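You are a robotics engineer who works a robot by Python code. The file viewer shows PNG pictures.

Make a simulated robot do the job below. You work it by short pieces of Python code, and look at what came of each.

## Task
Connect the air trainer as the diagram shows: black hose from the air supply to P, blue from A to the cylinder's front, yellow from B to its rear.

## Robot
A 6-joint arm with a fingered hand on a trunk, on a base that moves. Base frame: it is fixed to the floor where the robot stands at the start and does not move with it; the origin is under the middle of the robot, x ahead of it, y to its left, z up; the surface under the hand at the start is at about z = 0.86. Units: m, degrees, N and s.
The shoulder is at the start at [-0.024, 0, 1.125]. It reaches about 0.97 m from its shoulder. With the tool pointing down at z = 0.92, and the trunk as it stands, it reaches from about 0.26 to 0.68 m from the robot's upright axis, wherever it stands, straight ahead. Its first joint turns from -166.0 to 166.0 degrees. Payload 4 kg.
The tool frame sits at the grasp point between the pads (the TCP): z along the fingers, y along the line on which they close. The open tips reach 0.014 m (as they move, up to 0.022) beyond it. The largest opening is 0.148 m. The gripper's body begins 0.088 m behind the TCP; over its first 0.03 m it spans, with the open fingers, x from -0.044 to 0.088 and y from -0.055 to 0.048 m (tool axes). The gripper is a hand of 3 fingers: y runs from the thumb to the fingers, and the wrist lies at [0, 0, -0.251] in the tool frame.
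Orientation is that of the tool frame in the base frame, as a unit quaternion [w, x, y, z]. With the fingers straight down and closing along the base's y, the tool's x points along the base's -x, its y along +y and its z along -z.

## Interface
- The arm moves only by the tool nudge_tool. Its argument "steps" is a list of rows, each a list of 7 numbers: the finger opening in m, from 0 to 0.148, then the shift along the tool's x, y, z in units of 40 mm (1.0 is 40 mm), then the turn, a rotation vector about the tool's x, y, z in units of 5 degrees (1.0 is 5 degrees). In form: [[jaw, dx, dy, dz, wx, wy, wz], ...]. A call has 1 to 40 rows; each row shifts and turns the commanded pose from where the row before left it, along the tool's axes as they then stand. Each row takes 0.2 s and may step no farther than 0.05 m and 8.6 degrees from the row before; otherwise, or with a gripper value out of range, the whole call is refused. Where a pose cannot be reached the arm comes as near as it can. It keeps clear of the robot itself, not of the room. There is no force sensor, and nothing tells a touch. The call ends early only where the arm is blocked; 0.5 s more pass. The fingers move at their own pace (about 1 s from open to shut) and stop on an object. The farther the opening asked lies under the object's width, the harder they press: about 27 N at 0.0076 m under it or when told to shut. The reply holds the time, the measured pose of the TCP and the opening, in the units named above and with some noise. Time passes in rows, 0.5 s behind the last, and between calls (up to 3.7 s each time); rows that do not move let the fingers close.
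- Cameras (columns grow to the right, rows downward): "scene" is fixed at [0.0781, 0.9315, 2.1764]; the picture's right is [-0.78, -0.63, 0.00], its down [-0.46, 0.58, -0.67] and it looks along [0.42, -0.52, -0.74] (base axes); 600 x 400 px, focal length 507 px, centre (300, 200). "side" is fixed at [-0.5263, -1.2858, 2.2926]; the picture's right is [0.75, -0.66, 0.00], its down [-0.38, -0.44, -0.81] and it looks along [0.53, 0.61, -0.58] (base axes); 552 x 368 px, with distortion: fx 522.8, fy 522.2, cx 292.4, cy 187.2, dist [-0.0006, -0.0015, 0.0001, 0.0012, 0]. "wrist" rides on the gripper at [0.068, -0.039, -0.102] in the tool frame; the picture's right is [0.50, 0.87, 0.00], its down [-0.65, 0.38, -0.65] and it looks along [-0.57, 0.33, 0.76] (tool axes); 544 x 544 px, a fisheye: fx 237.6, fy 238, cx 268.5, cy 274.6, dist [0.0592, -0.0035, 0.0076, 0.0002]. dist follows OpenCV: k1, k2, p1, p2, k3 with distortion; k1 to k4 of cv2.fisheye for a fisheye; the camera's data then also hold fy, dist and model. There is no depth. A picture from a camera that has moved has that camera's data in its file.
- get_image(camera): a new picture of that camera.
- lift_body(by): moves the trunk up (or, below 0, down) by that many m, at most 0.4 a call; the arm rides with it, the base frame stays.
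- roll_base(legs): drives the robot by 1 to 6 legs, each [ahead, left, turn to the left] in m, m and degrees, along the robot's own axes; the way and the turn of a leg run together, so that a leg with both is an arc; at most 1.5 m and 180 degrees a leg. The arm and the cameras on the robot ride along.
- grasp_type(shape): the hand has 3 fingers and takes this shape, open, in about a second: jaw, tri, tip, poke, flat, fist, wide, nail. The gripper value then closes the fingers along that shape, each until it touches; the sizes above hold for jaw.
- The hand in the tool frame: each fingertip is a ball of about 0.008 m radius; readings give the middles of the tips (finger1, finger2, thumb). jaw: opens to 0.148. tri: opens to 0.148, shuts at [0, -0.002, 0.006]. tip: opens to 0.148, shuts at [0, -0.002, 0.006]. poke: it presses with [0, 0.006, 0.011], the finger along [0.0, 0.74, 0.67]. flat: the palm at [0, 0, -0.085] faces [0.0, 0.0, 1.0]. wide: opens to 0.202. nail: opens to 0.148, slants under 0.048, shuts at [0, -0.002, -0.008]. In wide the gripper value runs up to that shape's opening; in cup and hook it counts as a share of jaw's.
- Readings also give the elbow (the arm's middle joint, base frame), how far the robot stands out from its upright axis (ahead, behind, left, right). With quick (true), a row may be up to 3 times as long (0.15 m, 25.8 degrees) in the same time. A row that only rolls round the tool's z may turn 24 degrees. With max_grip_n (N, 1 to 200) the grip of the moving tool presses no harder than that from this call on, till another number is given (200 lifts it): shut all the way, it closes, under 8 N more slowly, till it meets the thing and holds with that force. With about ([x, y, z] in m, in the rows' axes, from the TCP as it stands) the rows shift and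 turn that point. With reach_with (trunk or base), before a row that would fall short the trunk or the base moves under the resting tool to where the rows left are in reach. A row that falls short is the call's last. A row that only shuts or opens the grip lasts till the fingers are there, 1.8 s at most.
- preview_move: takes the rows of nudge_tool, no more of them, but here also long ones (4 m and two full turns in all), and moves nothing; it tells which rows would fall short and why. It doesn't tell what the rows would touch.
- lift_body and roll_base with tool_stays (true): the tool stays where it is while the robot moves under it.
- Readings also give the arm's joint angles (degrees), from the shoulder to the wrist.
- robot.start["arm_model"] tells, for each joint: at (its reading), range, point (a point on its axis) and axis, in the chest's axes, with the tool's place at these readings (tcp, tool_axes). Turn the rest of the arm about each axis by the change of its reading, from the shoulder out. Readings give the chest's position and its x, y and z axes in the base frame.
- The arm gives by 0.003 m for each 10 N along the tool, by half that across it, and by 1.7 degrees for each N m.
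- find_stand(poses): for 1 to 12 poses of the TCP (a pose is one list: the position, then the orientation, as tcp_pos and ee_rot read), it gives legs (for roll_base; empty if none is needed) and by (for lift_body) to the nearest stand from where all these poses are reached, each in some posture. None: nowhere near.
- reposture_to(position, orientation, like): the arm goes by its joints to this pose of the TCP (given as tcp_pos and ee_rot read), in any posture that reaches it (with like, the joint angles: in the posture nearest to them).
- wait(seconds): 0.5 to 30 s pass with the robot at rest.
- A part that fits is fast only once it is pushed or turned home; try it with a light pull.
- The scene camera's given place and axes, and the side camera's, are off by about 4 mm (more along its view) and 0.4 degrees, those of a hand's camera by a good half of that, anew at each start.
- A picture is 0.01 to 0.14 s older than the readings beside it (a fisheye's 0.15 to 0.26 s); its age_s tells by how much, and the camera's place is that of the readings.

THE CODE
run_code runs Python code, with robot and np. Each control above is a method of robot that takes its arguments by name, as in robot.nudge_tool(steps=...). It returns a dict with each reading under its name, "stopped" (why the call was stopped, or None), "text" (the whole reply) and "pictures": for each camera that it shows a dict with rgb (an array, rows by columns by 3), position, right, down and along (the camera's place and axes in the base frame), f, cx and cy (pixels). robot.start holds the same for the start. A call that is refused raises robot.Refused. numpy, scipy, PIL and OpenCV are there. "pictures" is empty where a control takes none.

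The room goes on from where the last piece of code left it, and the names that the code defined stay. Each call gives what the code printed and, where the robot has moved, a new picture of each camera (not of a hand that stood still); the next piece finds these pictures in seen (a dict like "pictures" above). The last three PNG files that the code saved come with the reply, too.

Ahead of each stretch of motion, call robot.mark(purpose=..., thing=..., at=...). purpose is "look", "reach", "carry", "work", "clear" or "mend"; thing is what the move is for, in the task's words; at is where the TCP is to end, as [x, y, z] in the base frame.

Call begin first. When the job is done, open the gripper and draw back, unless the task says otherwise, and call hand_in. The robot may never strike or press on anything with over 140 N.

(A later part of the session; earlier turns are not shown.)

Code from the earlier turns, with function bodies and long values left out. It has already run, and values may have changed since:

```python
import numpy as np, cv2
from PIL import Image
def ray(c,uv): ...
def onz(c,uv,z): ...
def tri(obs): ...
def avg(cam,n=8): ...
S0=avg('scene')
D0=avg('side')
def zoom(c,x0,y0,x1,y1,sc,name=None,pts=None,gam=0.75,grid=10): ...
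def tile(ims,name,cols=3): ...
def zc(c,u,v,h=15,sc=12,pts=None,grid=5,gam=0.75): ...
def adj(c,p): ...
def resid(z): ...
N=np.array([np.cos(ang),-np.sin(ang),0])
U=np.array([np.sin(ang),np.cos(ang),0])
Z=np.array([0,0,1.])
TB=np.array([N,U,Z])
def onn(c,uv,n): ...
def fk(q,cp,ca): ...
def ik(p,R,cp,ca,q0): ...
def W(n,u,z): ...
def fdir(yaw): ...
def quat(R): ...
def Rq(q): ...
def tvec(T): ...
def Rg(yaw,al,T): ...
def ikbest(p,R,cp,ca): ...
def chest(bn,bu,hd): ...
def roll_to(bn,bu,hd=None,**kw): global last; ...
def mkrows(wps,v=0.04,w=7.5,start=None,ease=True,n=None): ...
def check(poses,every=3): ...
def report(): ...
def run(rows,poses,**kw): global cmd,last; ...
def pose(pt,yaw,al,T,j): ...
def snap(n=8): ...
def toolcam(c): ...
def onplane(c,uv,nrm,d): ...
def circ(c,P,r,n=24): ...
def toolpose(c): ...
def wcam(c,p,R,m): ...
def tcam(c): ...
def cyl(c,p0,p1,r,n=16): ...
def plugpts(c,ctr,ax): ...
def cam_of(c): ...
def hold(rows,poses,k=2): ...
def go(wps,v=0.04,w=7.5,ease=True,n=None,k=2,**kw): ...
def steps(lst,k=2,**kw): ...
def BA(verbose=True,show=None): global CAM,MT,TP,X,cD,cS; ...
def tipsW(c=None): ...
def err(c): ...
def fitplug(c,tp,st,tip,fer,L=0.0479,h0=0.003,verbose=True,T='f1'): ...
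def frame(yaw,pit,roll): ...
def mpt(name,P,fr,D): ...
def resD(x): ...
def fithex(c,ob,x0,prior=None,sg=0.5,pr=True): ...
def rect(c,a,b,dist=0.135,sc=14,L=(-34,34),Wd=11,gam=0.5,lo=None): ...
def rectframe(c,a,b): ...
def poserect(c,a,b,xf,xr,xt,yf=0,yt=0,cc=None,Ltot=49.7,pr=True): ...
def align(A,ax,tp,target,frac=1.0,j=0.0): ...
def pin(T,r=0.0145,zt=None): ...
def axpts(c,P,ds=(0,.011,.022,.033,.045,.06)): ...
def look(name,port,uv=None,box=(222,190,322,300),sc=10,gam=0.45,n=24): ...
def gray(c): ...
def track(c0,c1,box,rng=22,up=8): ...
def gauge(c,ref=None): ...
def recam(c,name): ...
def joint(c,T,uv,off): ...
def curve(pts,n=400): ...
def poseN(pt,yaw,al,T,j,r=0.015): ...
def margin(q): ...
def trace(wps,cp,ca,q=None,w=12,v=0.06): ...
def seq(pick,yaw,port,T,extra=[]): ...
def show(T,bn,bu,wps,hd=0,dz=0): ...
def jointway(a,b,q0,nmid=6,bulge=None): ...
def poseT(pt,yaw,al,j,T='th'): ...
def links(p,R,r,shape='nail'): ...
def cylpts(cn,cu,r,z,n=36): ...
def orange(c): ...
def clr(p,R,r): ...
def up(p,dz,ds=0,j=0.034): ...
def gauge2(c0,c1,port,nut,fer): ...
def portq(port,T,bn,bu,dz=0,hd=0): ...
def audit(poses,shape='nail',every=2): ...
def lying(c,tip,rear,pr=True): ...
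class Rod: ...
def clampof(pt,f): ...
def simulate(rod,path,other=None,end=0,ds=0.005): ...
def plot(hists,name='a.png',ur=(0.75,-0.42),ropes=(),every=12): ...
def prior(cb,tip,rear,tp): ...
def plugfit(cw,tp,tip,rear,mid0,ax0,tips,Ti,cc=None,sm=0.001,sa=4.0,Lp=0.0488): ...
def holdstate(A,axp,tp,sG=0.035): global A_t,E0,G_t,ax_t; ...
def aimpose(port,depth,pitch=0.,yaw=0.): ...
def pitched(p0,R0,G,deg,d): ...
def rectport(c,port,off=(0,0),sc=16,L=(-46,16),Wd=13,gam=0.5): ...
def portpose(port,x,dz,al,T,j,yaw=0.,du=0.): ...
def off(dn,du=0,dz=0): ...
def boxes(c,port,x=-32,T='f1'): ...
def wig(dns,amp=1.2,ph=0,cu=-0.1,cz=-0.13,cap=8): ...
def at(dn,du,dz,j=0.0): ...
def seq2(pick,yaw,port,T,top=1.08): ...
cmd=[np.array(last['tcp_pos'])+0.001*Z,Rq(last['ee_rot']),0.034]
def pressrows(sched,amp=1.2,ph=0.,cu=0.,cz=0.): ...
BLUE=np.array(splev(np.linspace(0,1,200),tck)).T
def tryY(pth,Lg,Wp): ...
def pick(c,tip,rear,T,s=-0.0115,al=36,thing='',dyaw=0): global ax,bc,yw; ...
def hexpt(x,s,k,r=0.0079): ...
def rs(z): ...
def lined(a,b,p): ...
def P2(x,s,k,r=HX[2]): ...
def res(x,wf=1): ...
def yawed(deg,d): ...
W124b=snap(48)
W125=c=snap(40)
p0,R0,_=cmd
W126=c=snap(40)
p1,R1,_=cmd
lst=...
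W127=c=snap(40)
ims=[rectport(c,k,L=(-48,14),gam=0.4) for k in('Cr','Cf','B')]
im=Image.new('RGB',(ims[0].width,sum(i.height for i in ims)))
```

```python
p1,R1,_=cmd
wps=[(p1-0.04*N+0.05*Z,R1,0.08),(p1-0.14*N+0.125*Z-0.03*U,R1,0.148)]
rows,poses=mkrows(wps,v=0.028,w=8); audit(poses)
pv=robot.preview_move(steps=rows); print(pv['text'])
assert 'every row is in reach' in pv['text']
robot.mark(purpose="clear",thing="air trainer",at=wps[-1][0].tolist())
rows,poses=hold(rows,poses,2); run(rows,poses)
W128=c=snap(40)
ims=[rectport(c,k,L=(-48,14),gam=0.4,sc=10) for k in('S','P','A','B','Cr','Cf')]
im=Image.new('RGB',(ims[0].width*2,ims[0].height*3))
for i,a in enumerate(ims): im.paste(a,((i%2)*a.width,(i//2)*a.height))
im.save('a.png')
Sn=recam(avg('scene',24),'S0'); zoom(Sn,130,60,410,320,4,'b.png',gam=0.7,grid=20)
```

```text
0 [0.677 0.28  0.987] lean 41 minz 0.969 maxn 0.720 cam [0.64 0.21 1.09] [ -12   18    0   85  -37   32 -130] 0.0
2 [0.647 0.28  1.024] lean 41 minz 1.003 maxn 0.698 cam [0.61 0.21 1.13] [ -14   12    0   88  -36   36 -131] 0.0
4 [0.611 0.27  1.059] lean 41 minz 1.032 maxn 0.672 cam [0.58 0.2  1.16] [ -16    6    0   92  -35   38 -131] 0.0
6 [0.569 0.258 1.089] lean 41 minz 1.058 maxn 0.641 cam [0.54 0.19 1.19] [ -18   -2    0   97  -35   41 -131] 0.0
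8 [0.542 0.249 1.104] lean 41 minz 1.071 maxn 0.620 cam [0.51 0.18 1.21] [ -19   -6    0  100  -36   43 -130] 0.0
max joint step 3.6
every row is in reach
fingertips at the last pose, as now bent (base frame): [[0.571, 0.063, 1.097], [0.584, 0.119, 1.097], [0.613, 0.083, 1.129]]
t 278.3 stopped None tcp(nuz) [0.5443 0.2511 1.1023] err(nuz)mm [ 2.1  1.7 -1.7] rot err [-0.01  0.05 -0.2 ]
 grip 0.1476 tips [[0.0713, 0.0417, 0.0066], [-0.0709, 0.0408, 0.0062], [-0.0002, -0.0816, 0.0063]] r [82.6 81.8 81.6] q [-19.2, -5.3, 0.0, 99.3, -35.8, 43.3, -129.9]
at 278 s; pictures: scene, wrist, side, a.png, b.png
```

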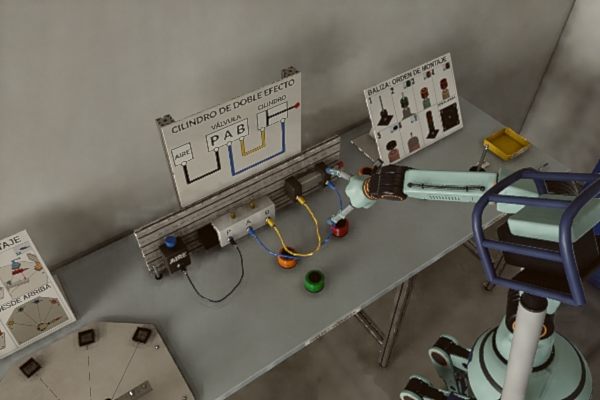

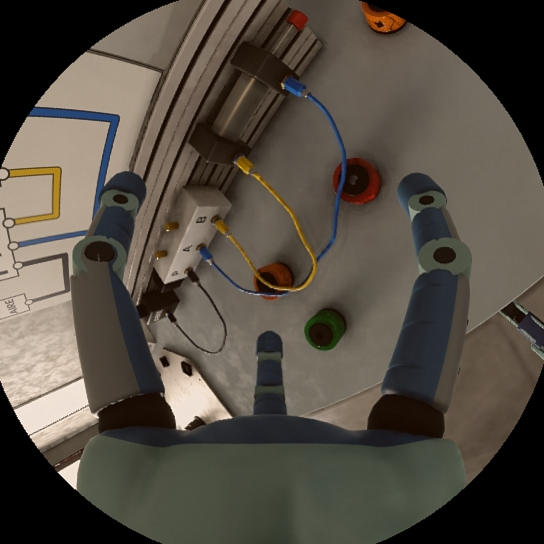

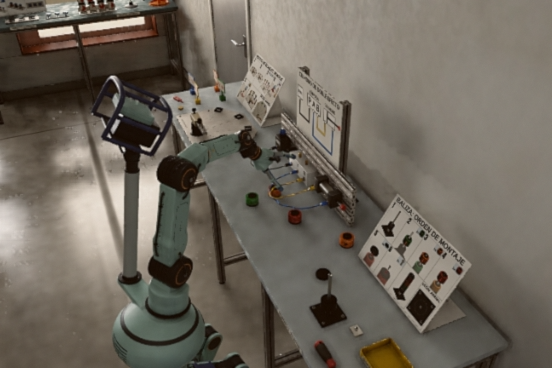

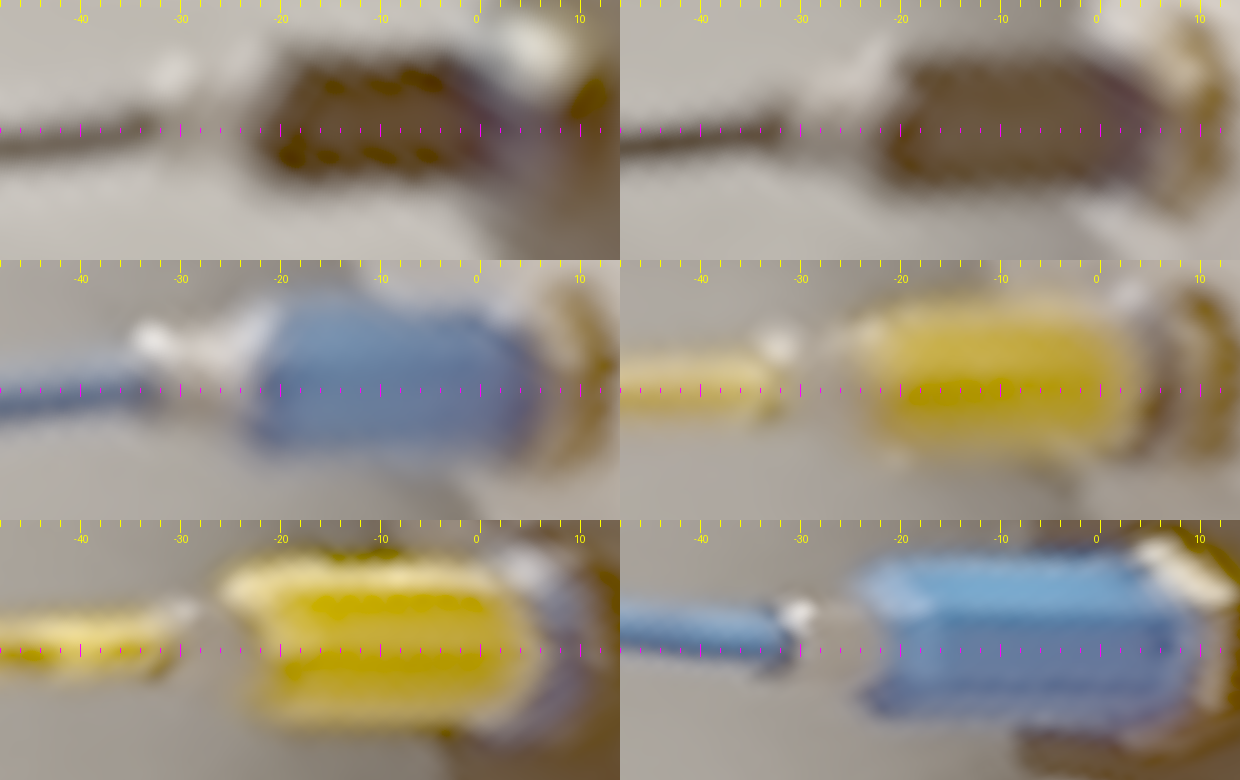

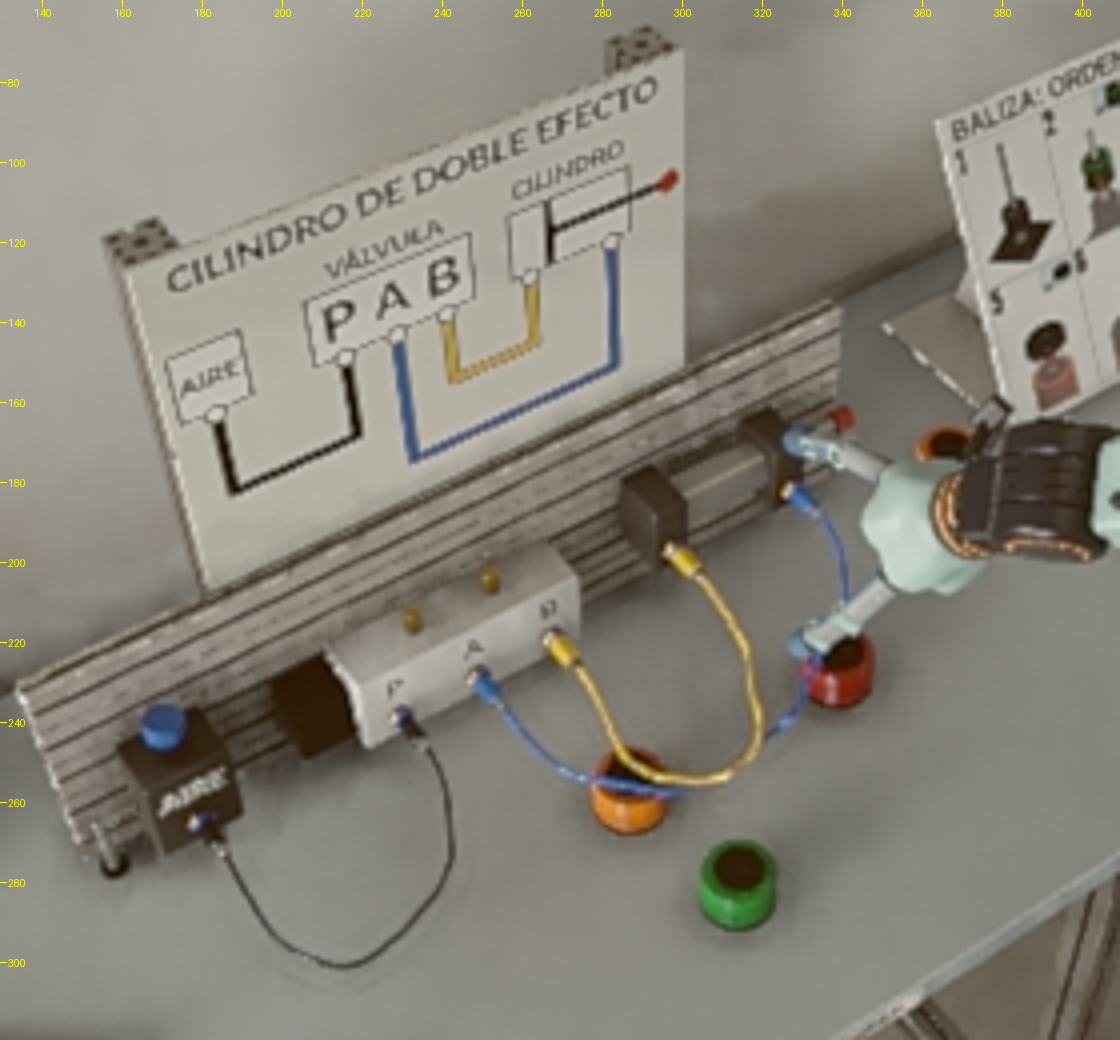

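```python
Dn=recam(avg('side',24),'D0')
def pair(a,b,box,sc,name):
    i1,i2=zoom(a,*box,sc,gam=0.7,grid=20),zoom(b,*box,sc,gam=0.7,grid=20)
    im=Image.new('RGB',(i1.width,i1.height*2)); im.paste(i1,(0,0)); im.paste(i2,(0,i1.height)); im.save(name)
pair(S0,Sn,(130,110,560,320),3,'a.png'); pair(D0,Dn,(170,150,480,368),3,'b.png')
```

```text
at 278 s; pictures: a.png, b.png
```

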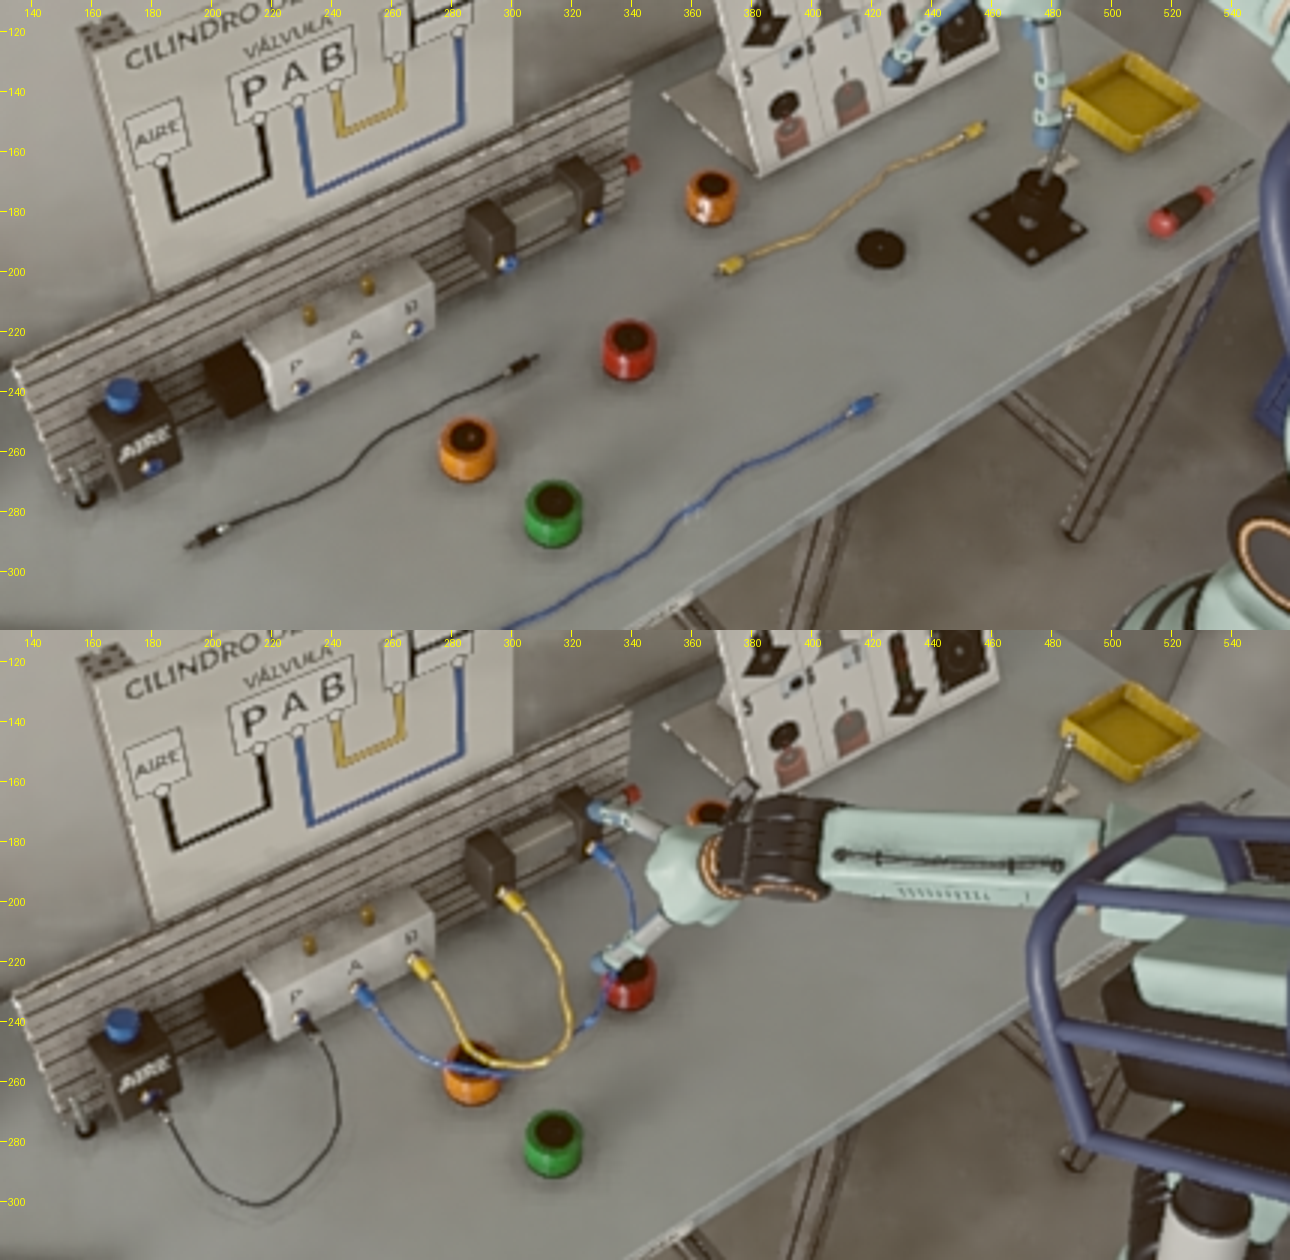

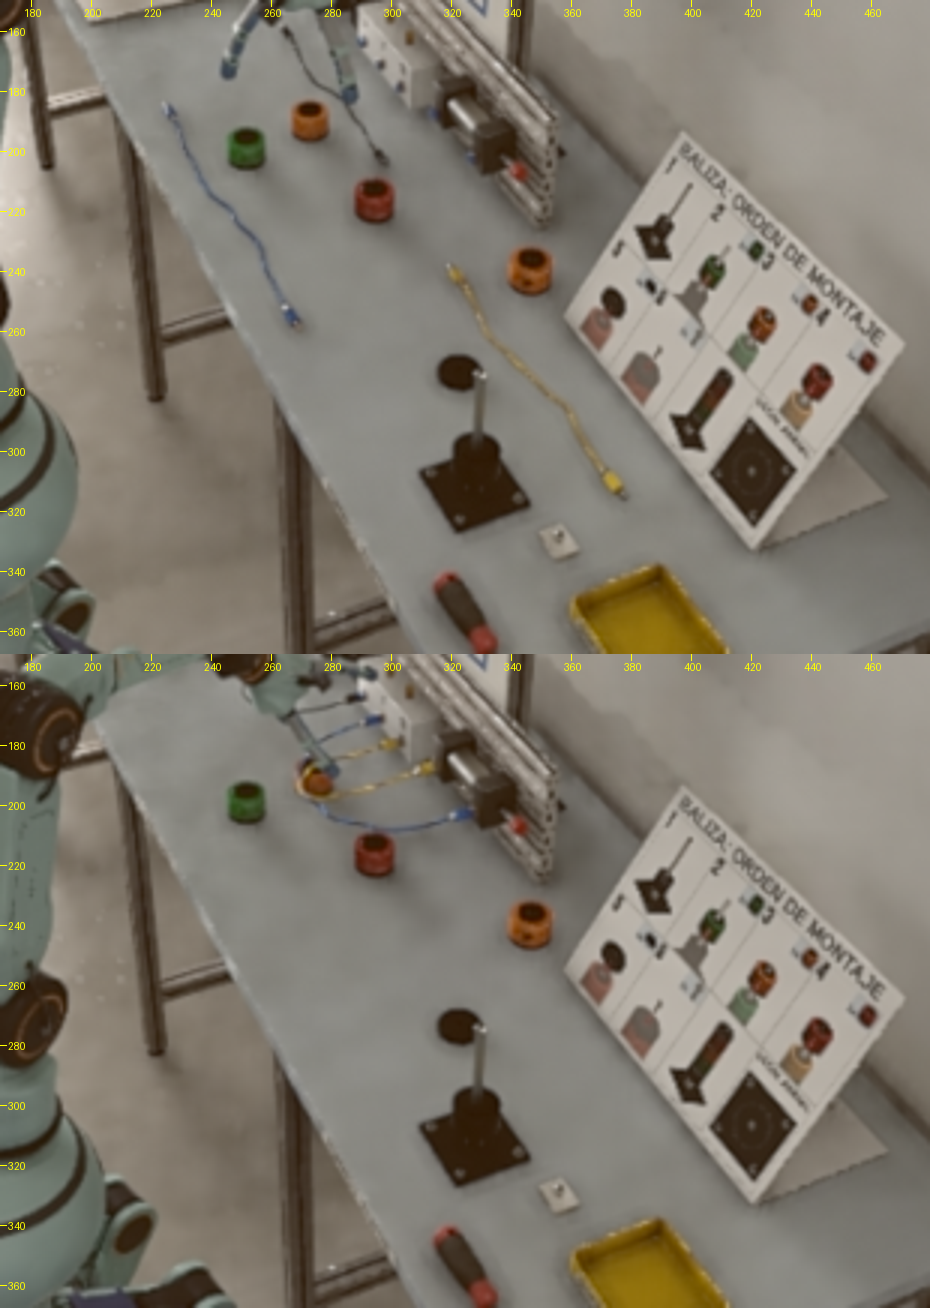

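Request:
hand_in()

```text
Handed in.
```

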